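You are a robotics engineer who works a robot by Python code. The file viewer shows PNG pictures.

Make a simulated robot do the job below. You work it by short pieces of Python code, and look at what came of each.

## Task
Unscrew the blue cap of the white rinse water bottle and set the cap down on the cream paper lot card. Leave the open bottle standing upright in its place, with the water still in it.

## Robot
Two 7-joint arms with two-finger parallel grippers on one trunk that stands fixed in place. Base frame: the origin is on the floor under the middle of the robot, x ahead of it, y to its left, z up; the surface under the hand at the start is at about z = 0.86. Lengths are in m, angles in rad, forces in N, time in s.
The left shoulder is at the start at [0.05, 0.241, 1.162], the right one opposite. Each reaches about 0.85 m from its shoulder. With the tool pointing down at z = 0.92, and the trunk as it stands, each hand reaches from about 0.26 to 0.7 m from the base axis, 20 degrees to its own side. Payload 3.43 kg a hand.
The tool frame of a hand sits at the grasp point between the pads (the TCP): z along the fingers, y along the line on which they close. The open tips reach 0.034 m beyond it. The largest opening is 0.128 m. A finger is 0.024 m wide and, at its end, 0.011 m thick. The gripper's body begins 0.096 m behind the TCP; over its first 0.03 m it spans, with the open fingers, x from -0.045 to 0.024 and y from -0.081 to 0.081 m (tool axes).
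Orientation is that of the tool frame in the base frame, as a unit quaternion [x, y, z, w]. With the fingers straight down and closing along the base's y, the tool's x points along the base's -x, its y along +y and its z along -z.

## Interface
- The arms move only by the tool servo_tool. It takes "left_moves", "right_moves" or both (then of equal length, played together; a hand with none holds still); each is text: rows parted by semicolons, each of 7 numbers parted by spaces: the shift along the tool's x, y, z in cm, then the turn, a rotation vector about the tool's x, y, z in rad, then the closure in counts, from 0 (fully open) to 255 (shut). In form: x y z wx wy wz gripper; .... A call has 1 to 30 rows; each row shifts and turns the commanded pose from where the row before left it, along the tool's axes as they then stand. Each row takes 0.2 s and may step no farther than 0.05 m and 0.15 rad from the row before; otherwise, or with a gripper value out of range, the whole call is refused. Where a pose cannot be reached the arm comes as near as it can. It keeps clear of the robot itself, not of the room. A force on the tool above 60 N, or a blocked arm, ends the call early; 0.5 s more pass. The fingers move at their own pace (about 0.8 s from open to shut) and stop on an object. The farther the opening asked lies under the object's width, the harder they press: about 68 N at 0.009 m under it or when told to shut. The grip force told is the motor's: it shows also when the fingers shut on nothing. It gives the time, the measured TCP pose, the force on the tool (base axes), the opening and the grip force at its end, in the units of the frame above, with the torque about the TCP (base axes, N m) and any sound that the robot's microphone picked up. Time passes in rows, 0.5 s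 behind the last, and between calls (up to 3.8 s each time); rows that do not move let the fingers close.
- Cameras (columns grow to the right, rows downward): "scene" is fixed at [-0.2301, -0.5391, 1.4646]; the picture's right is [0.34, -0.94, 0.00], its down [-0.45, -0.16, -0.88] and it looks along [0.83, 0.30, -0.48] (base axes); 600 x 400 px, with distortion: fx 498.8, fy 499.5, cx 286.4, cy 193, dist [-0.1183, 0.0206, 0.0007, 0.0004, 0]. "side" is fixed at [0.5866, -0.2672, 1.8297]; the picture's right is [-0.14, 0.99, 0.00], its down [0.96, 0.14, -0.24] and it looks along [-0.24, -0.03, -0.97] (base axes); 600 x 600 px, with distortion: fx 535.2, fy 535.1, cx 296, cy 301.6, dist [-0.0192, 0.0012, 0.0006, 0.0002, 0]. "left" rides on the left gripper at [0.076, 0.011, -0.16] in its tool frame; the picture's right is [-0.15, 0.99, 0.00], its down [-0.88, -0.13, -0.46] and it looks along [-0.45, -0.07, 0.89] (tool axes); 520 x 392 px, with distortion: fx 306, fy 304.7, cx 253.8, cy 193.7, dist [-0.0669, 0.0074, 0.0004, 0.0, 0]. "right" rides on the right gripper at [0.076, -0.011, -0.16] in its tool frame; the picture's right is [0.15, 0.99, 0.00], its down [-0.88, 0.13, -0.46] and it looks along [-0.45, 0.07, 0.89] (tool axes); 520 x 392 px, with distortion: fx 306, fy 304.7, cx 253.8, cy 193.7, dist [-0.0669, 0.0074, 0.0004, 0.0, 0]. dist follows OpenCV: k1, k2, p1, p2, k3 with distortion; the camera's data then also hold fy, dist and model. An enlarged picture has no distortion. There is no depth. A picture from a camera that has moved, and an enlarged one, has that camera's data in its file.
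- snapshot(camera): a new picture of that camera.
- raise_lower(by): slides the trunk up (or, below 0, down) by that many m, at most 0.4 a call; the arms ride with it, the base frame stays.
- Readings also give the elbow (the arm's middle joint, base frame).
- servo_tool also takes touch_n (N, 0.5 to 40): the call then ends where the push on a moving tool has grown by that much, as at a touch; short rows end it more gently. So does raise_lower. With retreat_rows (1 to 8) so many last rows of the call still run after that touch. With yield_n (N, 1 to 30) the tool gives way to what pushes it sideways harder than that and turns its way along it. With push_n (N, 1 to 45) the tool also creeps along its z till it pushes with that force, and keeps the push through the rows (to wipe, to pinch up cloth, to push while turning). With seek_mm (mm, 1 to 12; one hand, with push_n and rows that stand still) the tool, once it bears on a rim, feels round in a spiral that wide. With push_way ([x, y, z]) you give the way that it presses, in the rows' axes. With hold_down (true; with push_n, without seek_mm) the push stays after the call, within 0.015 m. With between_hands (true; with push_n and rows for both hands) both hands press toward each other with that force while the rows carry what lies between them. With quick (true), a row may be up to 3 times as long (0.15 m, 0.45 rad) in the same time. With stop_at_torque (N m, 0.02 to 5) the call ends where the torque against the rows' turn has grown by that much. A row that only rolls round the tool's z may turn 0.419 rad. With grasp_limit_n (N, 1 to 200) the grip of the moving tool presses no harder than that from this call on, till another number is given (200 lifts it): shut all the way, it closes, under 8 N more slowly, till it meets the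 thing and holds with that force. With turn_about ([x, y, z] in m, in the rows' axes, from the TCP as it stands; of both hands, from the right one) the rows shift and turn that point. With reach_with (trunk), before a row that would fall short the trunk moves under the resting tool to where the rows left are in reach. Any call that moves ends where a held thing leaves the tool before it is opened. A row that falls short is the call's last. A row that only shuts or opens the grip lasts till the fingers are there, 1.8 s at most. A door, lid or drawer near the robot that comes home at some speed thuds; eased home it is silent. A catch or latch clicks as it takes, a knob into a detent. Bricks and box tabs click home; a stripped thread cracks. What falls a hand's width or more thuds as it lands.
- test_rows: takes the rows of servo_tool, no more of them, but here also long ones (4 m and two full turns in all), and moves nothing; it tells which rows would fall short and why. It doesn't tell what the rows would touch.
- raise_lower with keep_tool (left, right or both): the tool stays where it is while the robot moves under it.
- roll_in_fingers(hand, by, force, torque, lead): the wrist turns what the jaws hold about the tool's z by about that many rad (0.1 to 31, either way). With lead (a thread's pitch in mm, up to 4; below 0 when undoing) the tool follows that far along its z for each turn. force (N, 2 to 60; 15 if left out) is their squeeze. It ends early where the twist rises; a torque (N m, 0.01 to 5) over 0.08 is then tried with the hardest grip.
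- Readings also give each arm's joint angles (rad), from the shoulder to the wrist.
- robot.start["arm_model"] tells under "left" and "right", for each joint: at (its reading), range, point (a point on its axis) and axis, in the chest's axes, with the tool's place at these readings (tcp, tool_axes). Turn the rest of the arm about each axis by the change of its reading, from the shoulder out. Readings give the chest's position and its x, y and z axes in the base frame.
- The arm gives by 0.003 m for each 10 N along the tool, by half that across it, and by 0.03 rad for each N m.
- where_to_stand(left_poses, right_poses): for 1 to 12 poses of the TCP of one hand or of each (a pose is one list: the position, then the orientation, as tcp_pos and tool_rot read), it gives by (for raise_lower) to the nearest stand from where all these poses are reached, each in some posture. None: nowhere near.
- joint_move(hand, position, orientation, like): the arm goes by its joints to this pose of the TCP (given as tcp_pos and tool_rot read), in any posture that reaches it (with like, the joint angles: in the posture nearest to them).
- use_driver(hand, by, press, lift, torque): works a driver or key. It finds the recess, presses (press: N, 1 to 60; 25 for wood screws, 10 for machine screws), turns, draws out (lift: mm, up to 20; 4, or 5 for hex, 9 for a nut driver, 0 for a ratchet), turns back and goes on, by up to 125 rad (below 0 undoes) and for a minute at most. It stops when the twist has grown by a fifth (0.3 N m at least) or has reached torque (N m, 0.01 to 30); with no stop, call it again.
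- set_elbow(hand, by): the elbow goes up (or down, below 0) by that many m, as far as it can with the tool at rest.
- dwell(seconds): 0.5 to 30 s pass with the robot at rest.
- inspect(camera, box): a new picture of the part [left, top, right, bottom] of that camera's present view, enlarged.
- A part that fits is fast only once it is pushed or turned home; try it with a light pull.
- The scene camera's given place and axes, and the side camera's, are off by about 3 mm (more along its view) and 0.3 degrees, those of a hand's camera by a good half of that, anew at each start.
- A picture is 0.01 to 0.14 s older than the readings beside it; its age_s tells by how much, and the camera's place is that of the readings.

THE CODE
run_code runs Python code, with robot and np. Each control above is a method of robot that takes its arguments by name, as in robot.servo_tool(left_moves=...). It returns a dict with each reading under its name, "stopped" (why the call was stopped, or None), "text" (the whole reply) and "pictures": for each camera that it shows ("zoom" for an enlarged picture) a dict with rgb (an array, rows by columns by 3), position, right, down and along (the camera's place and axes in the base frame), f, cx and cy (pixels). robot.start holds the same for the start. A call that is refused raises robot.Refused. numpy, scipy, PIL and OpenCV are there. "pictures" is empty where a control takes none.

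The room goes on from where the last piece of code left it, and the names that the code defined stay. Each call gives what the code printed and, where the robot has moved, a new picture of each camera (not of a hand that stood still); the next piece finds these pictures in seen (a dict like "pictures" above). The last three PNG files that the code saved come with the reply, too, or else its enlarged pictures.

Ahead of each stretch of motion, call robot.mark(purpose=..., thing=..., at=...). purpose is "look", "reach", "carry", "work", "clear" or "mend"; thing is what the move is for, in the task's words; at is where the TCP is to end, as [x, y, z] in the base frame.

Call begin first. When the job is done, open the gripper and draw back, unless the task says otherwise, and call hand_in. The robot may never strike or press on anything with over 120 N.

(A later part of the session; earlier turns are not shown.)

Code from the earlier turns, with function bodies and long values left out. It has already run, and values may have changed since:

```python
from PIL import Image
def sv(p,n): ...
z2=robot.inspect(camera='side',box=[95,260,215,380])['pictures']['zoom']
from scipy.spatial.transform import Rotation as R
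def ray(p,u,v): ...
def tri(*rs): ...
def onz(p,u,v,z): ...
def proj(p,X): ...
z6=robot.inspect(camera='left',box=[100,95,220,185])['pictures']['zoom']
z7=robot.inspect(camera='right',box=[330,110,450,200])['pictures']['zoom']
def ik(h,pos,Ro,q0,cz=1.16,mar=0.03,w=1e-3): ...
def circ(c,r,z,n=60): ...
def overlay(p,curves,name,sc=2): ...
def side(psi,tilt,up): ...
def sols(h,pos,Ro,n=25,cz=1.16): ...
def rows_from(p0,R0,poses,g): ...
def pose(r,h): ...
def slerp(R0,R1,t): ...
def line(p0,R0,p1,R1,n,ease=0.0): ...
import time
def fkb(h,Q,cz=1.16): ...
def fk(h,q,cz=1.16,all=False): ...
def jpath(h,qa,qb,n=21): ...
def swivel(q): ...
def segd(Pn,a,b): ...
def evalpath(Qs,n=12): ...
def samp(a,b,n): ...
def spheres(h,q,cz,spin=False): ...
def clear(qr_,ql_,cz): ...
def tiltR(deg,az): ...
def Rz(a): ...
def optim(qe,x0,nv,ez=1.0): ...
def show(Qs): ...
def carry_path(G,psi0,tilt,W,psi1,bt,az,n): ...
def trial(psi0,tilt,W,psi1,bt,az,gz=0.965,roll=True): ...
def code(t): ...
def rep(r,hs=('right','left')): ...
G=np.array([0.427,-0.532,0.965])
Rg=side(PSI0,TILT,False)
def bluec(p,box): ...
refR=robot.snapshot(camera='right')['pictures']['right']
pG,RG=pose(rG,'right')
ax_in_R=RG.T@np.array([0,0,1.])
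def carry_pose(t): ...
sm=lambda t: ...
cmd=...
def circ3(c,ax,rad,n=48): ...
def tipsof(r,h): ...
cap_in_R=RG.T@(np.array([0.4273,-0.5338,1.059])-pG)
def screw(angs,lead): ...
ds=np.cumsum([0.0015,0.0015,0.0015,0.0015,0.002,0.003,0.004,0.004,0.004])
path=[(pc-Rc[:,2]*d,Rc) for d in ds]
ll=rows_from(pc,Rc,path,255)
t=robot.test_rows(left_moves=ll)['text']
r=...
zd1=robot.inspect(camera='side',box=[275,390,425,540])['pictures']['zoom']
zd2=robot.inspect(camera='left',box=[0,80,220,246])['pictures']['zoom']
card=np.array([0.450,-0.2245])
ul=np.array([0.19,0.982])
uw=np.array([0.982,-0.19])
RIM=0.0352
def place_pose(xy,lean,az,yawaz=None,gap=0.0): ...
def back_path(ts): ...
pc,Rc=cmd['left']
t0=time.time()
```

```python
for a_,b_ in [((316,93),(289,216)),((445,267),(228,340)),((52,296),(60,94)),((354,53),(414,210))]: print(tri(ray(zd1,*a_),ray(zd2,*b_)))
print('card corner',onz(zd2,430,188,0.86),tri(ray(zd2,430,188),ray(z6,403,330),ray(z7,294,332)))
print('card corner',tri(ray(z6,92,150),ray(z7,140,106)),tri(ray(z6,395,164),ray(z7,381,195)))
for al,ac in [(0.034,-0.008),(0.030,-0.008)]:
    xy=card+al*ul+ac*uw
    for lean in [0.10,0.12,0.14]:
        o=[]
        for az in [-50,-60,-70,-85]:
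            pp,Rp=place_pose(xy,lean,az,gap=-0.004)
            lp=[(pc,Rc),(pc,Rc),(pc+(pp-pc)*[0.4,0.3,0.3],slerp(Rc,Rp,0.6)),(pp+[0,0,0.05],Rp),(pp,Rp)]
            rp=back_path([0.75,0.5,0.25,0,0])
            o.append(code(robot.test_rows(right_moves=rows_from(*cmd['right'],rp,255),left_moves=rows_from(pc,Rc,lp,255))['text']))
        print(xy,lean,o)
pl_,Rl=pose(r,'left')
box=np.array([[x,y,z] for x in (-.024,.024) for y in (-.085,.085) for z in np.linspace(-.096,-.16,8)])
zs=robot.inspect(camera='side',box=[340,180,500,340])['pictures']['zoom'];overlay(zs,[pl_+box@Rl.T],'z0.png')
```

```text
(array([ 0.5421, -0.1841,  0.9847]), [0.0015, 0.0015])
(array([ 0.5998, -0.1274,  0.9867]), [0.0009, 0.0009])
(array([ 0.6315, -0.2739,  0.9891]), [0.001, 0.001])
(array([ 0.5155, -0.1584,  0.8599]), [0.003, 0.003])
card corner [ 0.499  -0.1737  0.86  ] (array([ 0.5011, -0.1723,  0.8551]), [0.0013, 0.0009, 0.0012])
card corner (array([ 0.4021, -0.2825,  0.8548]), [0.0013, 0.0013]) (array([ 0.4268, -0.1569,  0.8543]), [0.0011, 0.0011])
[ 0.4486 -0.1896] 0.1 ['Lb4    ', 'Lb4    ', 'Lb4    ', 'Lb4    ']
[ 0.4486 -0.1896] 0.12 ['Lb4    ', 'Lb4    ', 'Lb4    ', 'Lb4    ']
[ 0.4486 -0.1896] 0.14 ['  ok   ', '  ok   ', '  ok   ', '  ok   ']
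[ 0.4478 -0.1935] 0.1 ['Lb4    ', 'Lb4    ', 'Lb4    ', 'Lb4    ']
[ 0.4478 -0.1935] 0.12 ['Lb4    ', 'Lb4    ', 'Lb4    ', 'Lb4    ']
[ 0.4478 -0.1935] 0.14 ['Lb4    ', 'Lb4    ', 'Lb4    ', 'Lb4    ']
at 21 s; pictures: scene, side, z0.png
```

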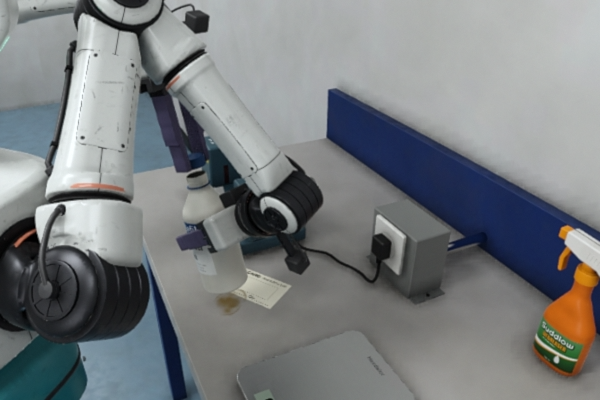

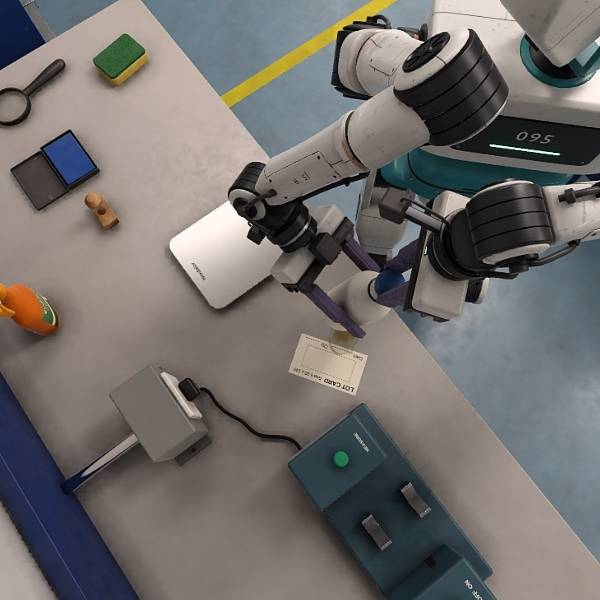

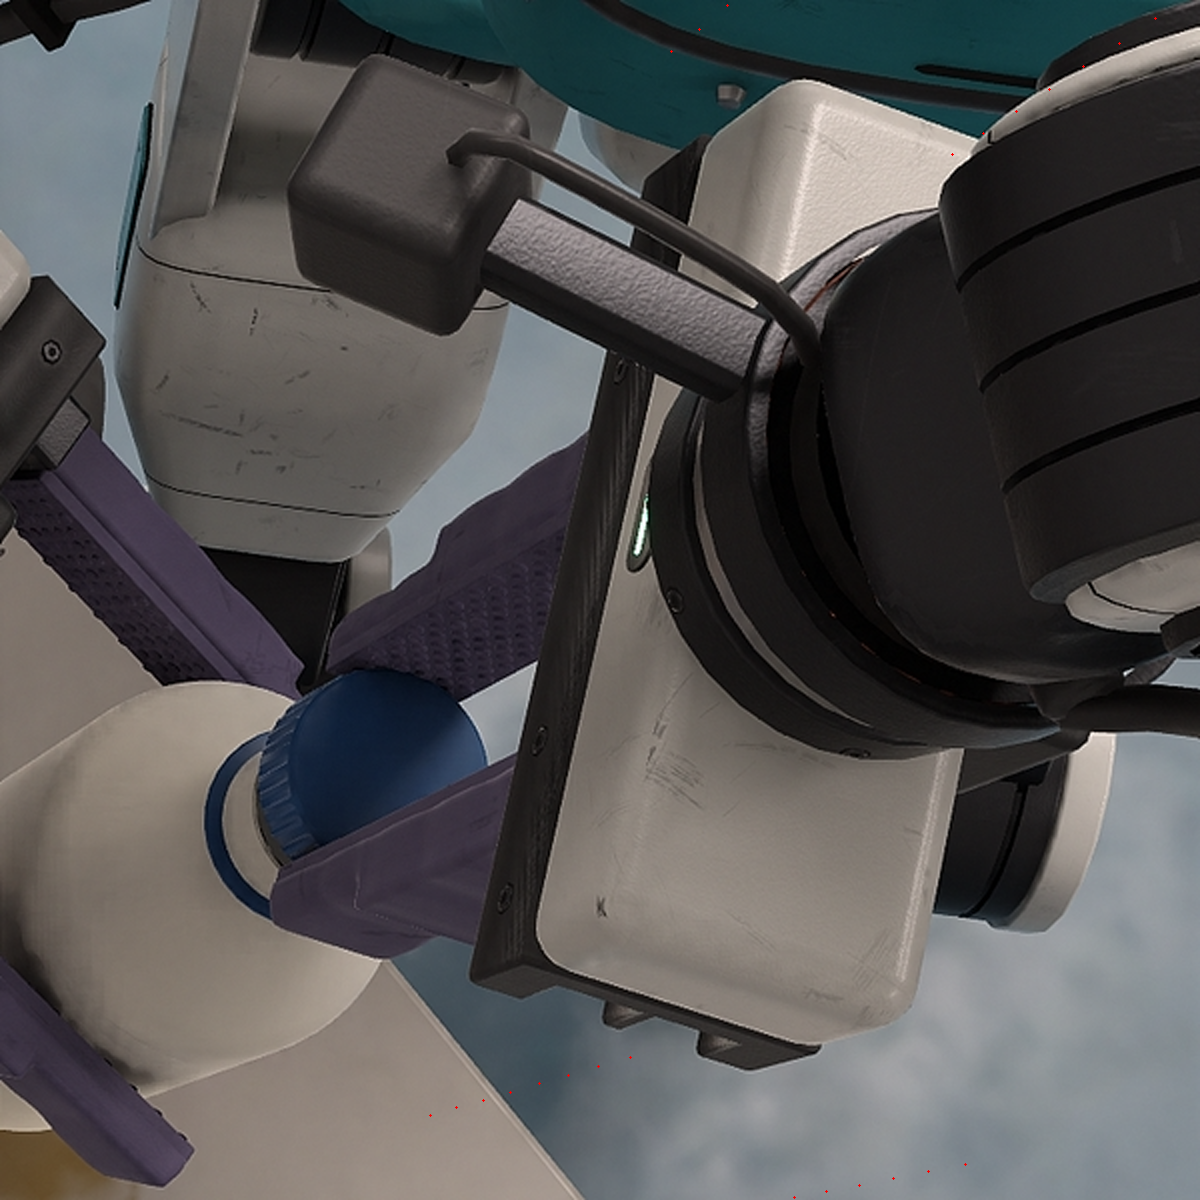

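```python
xy=np.array([0.449,-0.199]);LEAN,AZ,YZ=0.19,-78,88
ph,Rp=place_pose(xy,LEAN,AZ,YZ,gap=0.012);N=23
rp=back_path([1-sm(i/20) for i in range(1,N+1)])
pc,Rc=cmd['left'];lp=[]
for i in range(1,N+1):
    p=pc+(ph-pc)*np.array([sm((i-3)/16),sm((i-7)/16),sm((i-7)/16)]);lp.append((p,slerp(Rc,Rp,sm((i-5)/18))))
for i,((p,Rm),(q_,Rq)) in enumerate(zip(rp,lp)):
    top=p+Rm@cap_in_R;a=Rm@ax_in_R;c=q_+RIM*Rq[:,2];d=c-top
    if i%2==0: print(i,'above neck %.3f lateral %.3f tilt %.1f'%(d@a,np.linalg.norm(d-(d@a)*a),np.degrees(np.arccos(a[2]))))
rr=rows_from(*cmd['right'],rp,255);ll=rows_from(pc,Rc,lp,255)
t=robot.test_rows(right_moves=rows_from(*cmd['right'],rp+[(G,Rg)],255),left_moves=rows_from(pc,Rc,lp+[(ph-[0,0,0.022],Rp)],255))['text'];print(t)
if t.startswith('every'):
    robot.mark(purpose='carry',thing='blue cap',at=(ph-[0,0,0.012]).tolist())
    r=robot.servo_tool(right_moves=rr,left_moves=ll);rep(r);cmd={'right':rp[-1],'left':lp[-1]};print(cmd['left'][0],cmd['right'][0])
    zl=robot.inspect(camera='left',box=[140,30,380,211])['pictures']['zoom']
    zc=robot.inspect(camera='scene',box=[195,240,315,320])['pictures']['zoom']
```

```text
0 above neck 0.014 lateral 0.005 tilt 12.9
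2 above neck 0.017 lateral 0.025 tilt 11.6
4 above neck 0.022 lateral 0.062 tilt 9.4
6 above neck 0.027 lateral 0.108 tilt 6.8
8 above neck 0.020 lateral 0.160 tilt 4.4
10 above neck -0.006 lateral 0.212 tilt 2.5
12 above neck -0.044 lateral 0.258 tilt 1.2
14 above neck -0.085 lateral 0.296 tilt 0.5
16 above neck -0.127 lateral 0.324 tilt 0.2
18 above neck -0.164 lateral 0.337 tilt 0.2
20 above neck -0.193 lateral 0.337 tilt 0.2
22 above neck -0.204 lateral 0.335 tilt 0.2
every row is in reach
stopped: None clock 25.7
right tcp_pos=[0.4279, -0.5316, 0.9838] tool_rot=[0.033, 0.83, -0.025, 0.557] ft_force=[0.1, -0.7, -2.7] moment=[0.05, -0.04, -0.01] grip_width=0.075 grip_force=40.4 joint angles=[2.302, 0.414, 2.222, 2.143, 2.238, 1.414, 0.426] elbow=[0.2636, -0.3826, 1.3371]
left tcp_pos=[0.448, -0.1933, 0.909] tool_rot=[-0.691, 0.716, -0.079, -0.052] ft_force=[-0.7, -0.2, 0.3] moment=[-0.01, 0.0, 0.02] grip_width=0.0361 grip_force=51.2 joint angles=[1.714, -0.311, -1.861, 1.021, 1.887, -1.173, 2.81] elbow=[0.3394, 0.1295, 1.1998]
{"left joints allow a turn about the tool's z of": [5.76, 0.0], "right joints allow a turn about the tool's z of": [2.967, -4.189], 'trunk travel left (down, up)': [-0.333, 0.068], 'chest position': [0.0001, -0.0005, 1.1626]}
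[ 0.4476 -0.1925  0.9101] [ 0.427 -0.532  0.985]
at 26 s; pictures: scene, right, left, side, 350_zoom.png, 351_zoom.png
```

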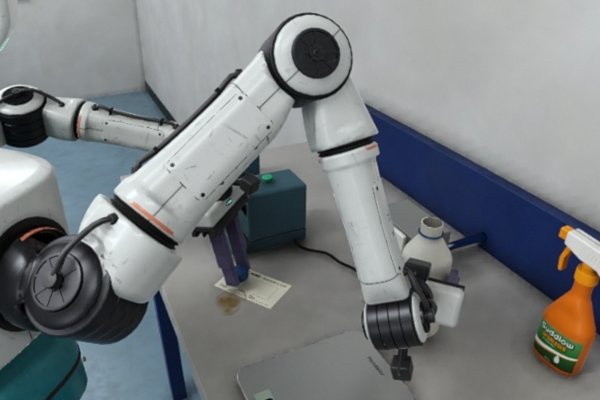

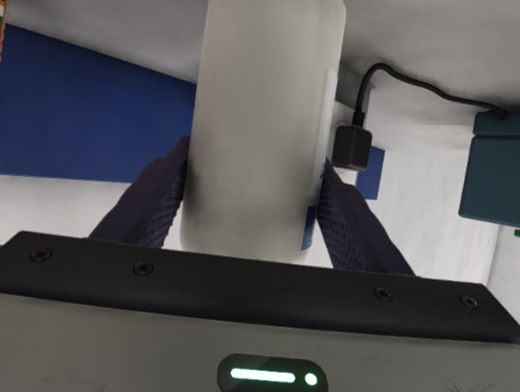

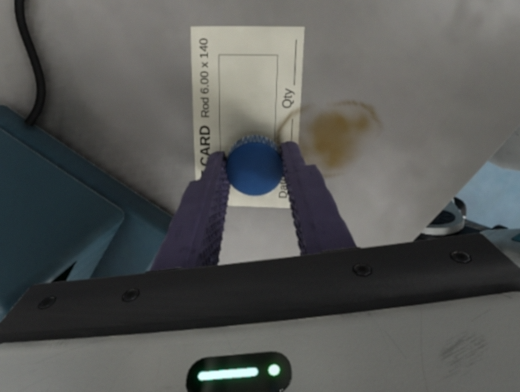

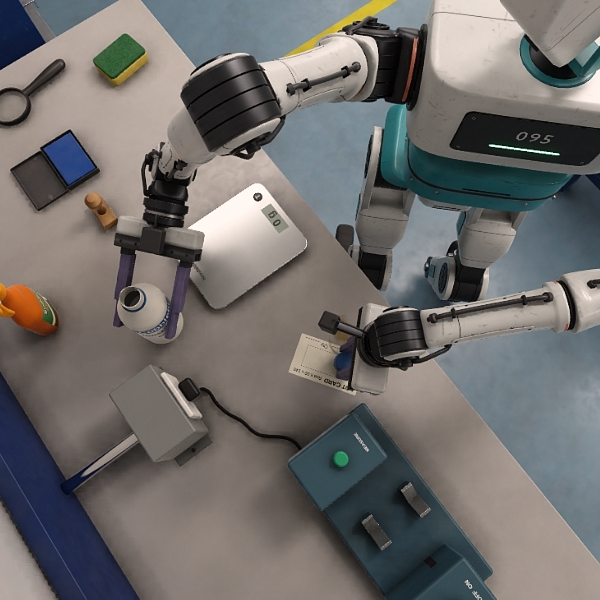

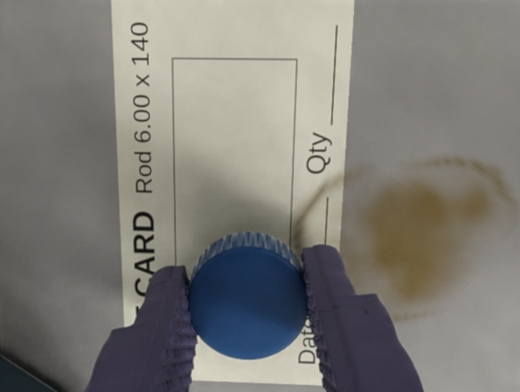

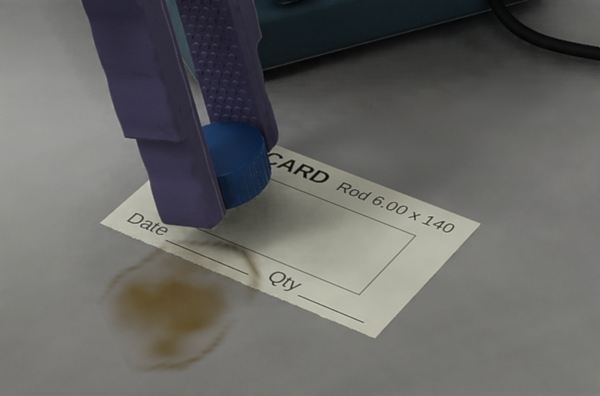

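```python
pc,Rc=cmd['left'];ds=np.cumsum([0.004,0.004]+[0.0018]*8)
path=[(pc+np.array([0.002*min(1,d/0.008),0,-d]),Rc) for d in ds]
ll=rows_from(pc,Rc,path,255);t=robot.test_rows(left_moves=ll)['text'];print(t)
if t.startswith('every'):
    robot.mark(purpose='carry',thing='blue cap',at=(pc+[0.002,0,-0.014]).tolist())
    r=robot.servo_tool(left_moves=ll,touch_n=3,grasp_limit_n=7);rep(r,['left'])
    zl=robot.inspect(camera='left',box=[140,50,380,231])['pictures']['zoom']
    zc=robot.inspect(camera='scene',box=[195,240,315,320])['pictures']['zoom']
```

```text
every row is in reach
stopped: stopped in row 6 (left hand): the force on the tool changed by as much as was asked; the commanded pose now lies on the row's line, as far along as the tool got clock 27.4
left tcp_pos=[0.4506, -0.1942, 0.8974] tool_rot=[-0.691, 0.716, -0.079, -0.052] ft_force=[-0.7, 0.4, 0.9] moment=[-0.01, -0.01, 0.03] grip_width=0.0368 grip_force=10.7 joint angles=[1.649, -0.309, -1.815, 1.002, 1.801, -1.197, 2.812] elbow=[0.3359, 0.1293, 1.181]
{"left joints allow a turn about the tool's z of": [5.76, -0.175], 'trunk travel left (down, up)': [-0.334, 0.067], 'chest position': [0.0002, -0.0001, 1.1624], 'stopped in row 6 (left hand)': "the force on the tool changed by as much as was asked; the commanded pose now lies on the row's line, as far along as the tool got"}
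at 27 s; pictures: scene, left, side, 355_zoom.png, 356_zoom.png
```

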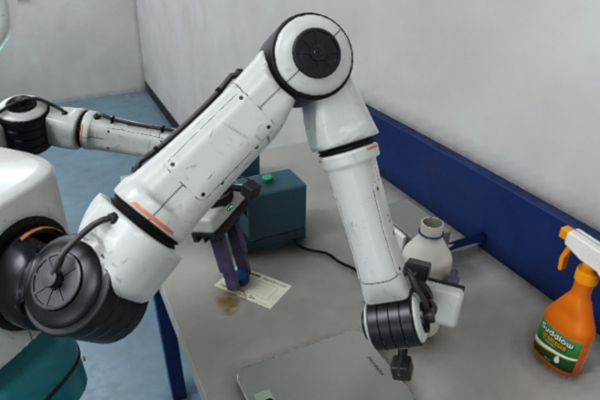

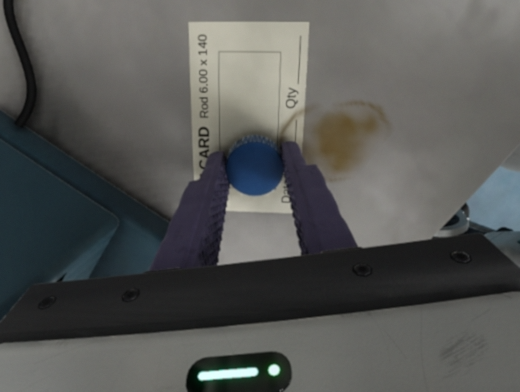

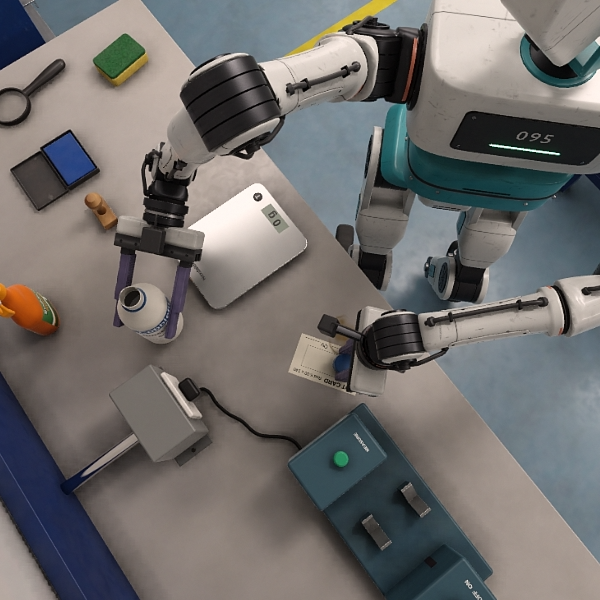

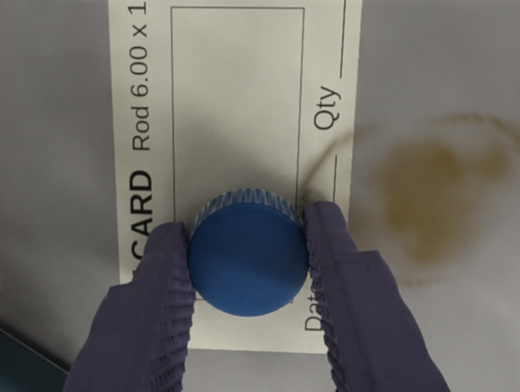

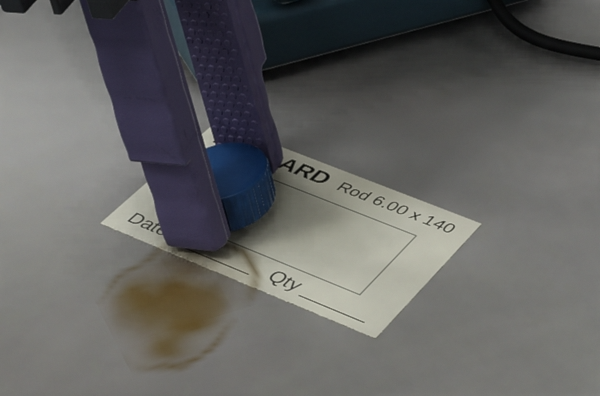

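```python
pl_,Rl=pose(r,'left');n=8
path=[(pl_,Rl)]+[(pl_+np.array([-0.035*sm(i/n)**1.5,0.08*sm(i/n)**1.5,0.13*sm(i/n)]),Rl) for i in range(1,n+1)]
ll=rows_from(pl_,Rl,path,[145,145,140,125,95,60,30,0,0]);t=robot.test_rows(left_moves=ll)['text'];print(t)
if t.startswith('every'):
    robot.mark(purpose='clear',thing='blue cap',at=path[-1][0].tolist())
    r=robot.servo_tool(left_moves=ll);rep(r)
    zc=robot.inspect(camera='scene',box=[195,240,315,320])['pictures']['zoom'];sv(zc,'z0.png')
    nowR=robot.snapshot(camera='right')['pictures']['right']
    Image.fromarray(np.hstack([np.asarray(p['rgb'])[0:280,150:380] for p in (refR,nowR)]).astype('uint8')).resize((1380,840),Image.BICUBIC).save('z1.png')
```

```text
every row is in reach
stopped: None clock 30.0
right tcp_pos=[0.4278, -0.5317, 0.9835] tool_rot=[0.033, 0.83, -0.025, 0.557] ft_force=[0.4, 1.0, -4.0] moment=[0.01, -0.01, -0.03] grip_width=0.075 grip_force=40.8 joint angles=[2.3, 0.415, 2.224, 2.142, 2.238, 1.414, 0.426] elbow=[0.2642, -0.3791, 1.3375]
left tcp_pos=[0.412, -0.1124, 1.0267] tool_rot=[-0.691, 0.716, -0.082, -0.048] ft_force=[-0.7, 0.4, 0.7] moment=[-0.02, -0.02, 0.0] grip_width=0.128 grip_force=0.1 joint angles=[1.916, 0.017, -1.658, 1.475, 1.902, -1.339, 2.972] elbow=[0.3421, 0.2282, 1.2665]
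{"left joints allow a turn about the tool's z of": [5.934, 0.0], 'trunk travel left (down, up)': [-0.334, 0.067], 'chest position': [0.0002, -0.0001, 1.1619]}
at 30 s; pictures: scene, left, side, z0.png, z1.png
```

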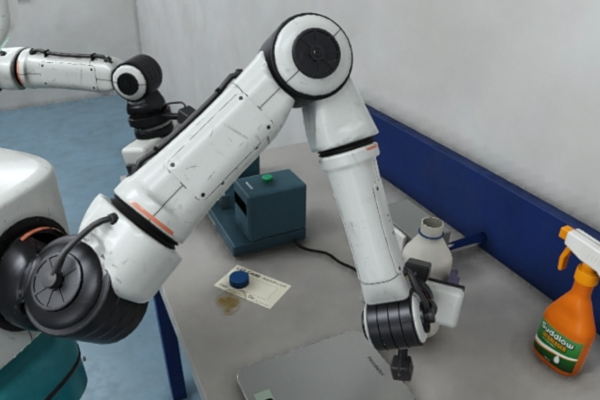

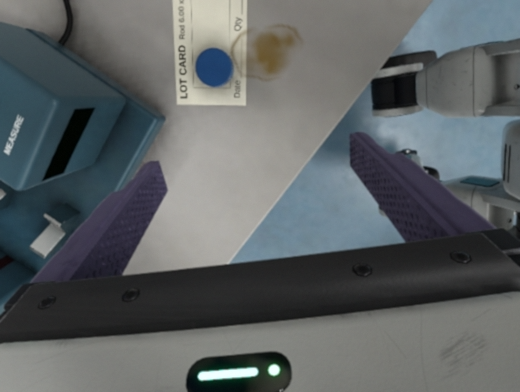

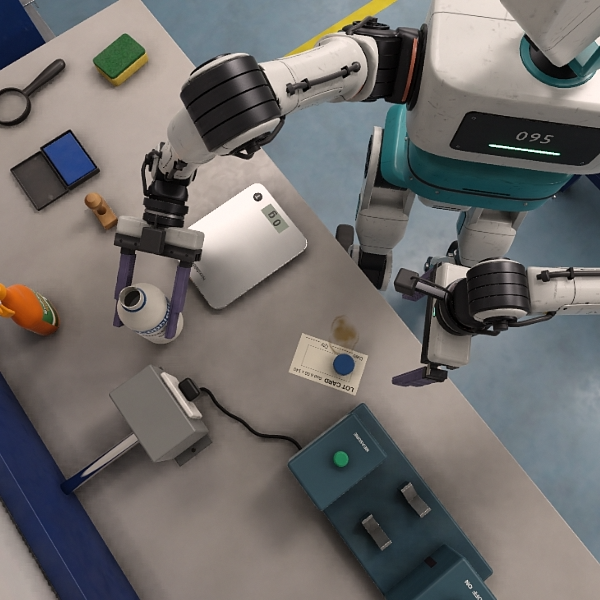

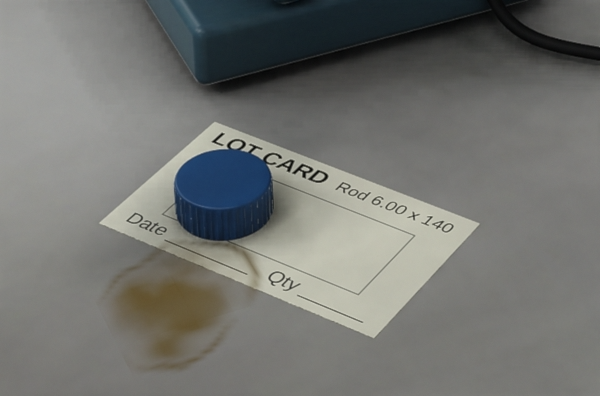

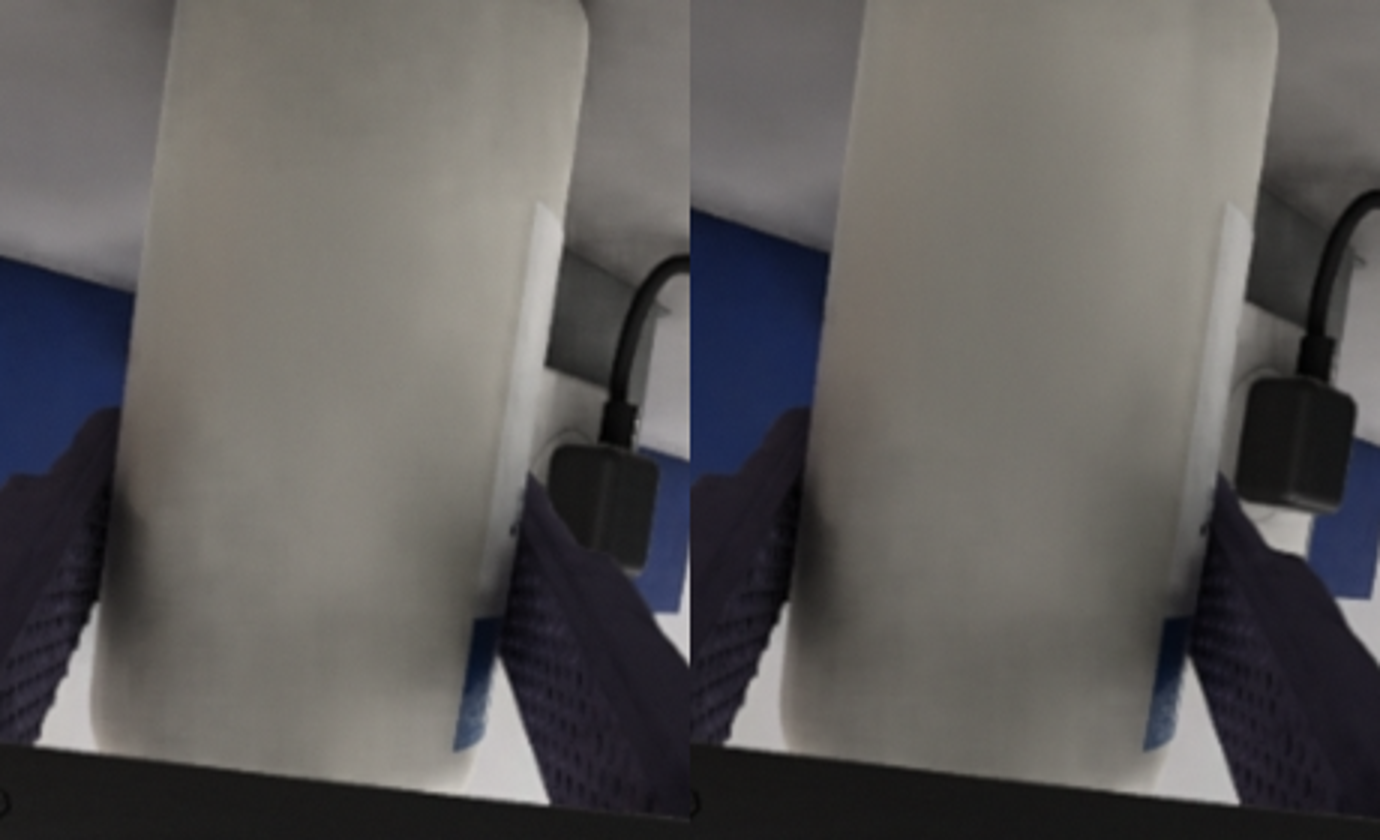

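```python
pc,Rc=cmd['right'];ds=np.cumsum([0.004,0.005,0.005,0.003,0.002,0.0015,0.0015,0.001])
path=[(pc+np.array([0.001*d/ds[-1],0,-d]),Rc) for d in ds]
robot.mark(purpose='carry',thing='white rinse water bottle',at=pG.tolist())
r=robot.servo_tool(right_moves=rows_from(pc,Rc,path,255),touch_n=4);rep(r,['right'])
```

```text
stopped: None clock 31.8
right tcp_pos=[0.4279, -0.5322, 0.9628] tool_rot=[0.033, 0.829, -0.025, 0.557] ft_force=[-1.2, 0.6, -2.0] moment=[0.01, -0.03, 0.01] grip_width=0.075 grip_force=40.9 joint angles=[2.244, 0.464, 2.276, 2.112, 2.269, 1.428, 0.38] elbow=[0.2666, -0.3948, 1.322]
{"right joints allow a turn about the tool's z of": [2.967, -4.014], 'trunk travel left (down, up)': [-0.334, 0.067], 'chest position': [0.0001, -0.0, 1.1619]}
at 32 s; pictures: scene, right, side
```

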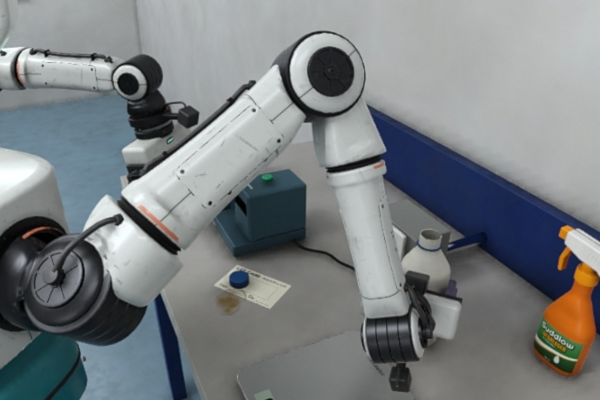

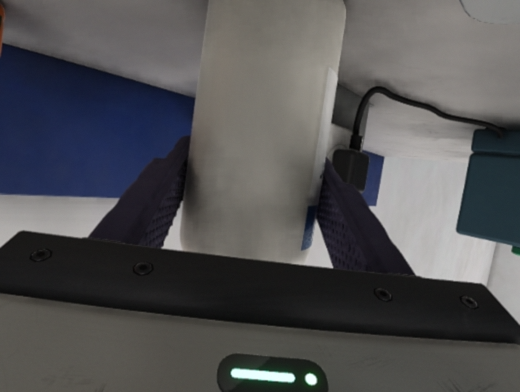

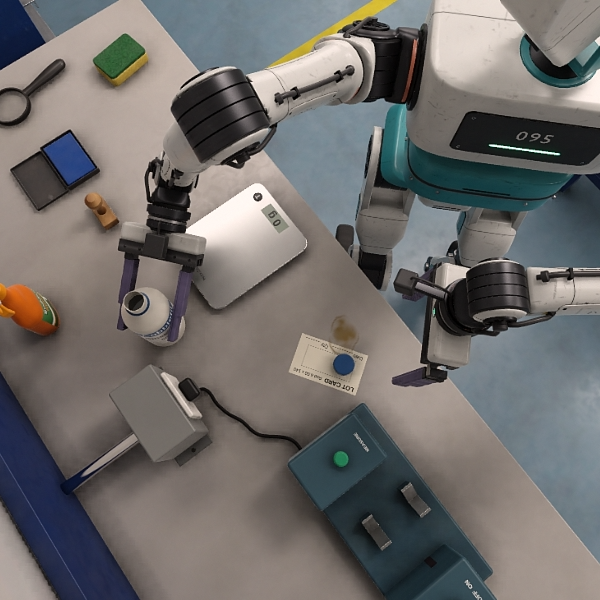

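```python
pc,Rc=path[-1];p1=pc-[0,0,0.0006];n=7
path=[(p1,Rc),(p1,Rc)]+[(p1-Rc[:,2]*0.115*sm(i/n)+np.array([0,0,0.05*sm(i/n)**2]),Rc) for i in range(1,n+1)]
rr=rows_from(pc,Rc,path,[255,30]+[0]*n);t=robot.test_rows(right_moves=rr)['text'];print(t)
if t.startswith('every'):
    robot.mark(purpose='clear',thing='white rinse water bottle',at=path[-1][0].tolist())
    r=robot.servo_tool(right_moves=rr);rep(r)
    zs=robot.inspect(camera='side',box=[95,260,215,380])['pictures']['zoom']
    Image.fromarray(np.hstack([z2['rgb'],zs['rgb']]).astype('uint8')).save('z0.png')
    sv(robot.inspect(camera='side',box=[170,230,410,470])['pictures']['zoom'],'z1.png')
```

```text
every row is in reach
stopped: None clock 34.3
right tcp_pos=[0.3224, -0.5224, 1.0566] tool_rot=[0.033, 0.829, -0.024, 0.558] ft_force=[0.2, 0.6, 0.0] moment=[0.01, 0.0, 0.0] grip_width=0.1278 grip_force=0.1 joint angles=[2.445, 0.351, 1.791, 2.365, 1.925, 1.67, 0.447] elbow=[0.2377, -0.3664, 1.3748]
left tcp_pos=[0.412, -0.1124, 1.0265] tool_rot=[-0.692, 0.716, -0.081, -0.048] ft_force=[-0.3, 0.2, -0.4] moment=[-0.02, 0.01, -0.03] grip_width=0.128 grip_force=0.0 joint angles=[1.915, 0.016, -1.658, 1.471, 1.904, -1.34, 2.971] elbow=[0.3423, 0.2261, 1.2677]
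{"right joints allow a turn about the tool's z of": [2.618, -3.491], 'trunk travel left (down, up)': [-0.334, 0.067], 'chest position': [0.0, 0.0002, 1.1619]}
at 34 s; pictures: scene, right, side, z0.png, z1.png
```

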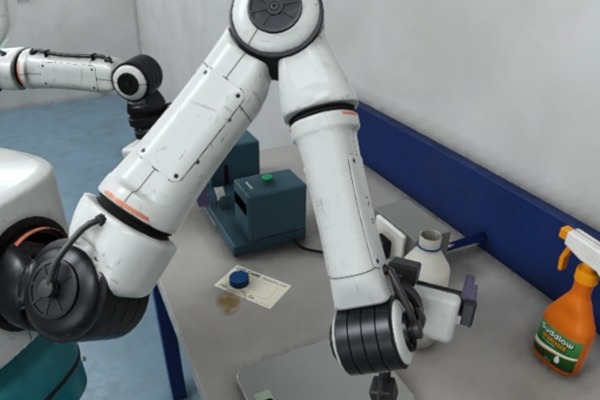

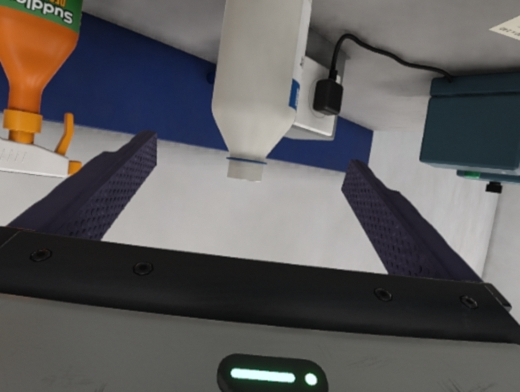

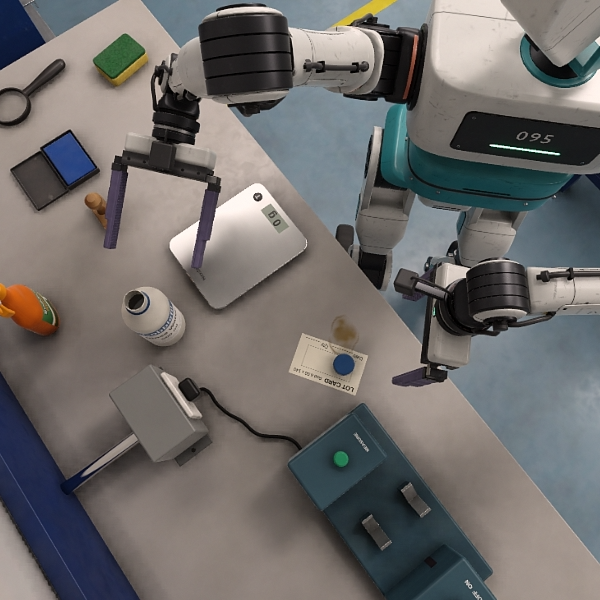

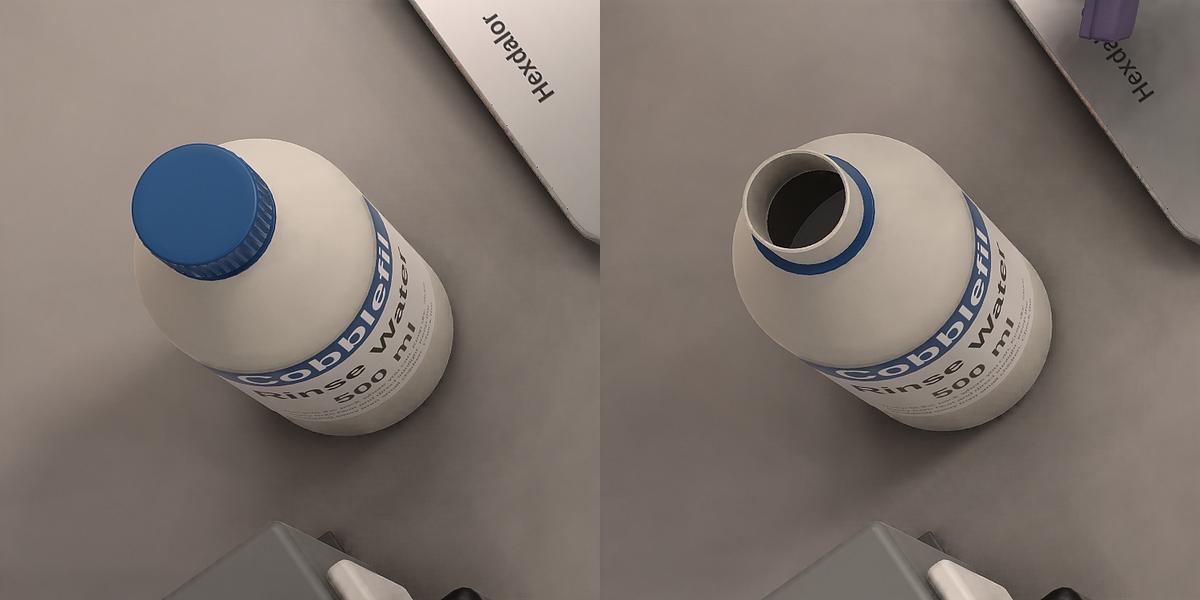

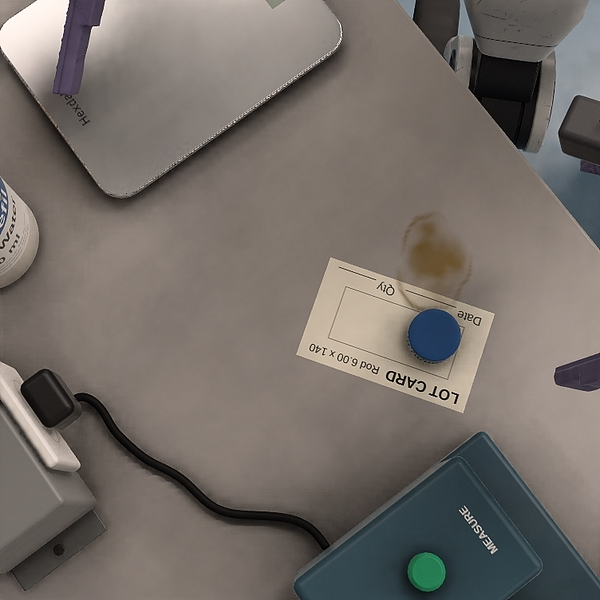

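Request:
hand_in()

```text
Handed in.
```

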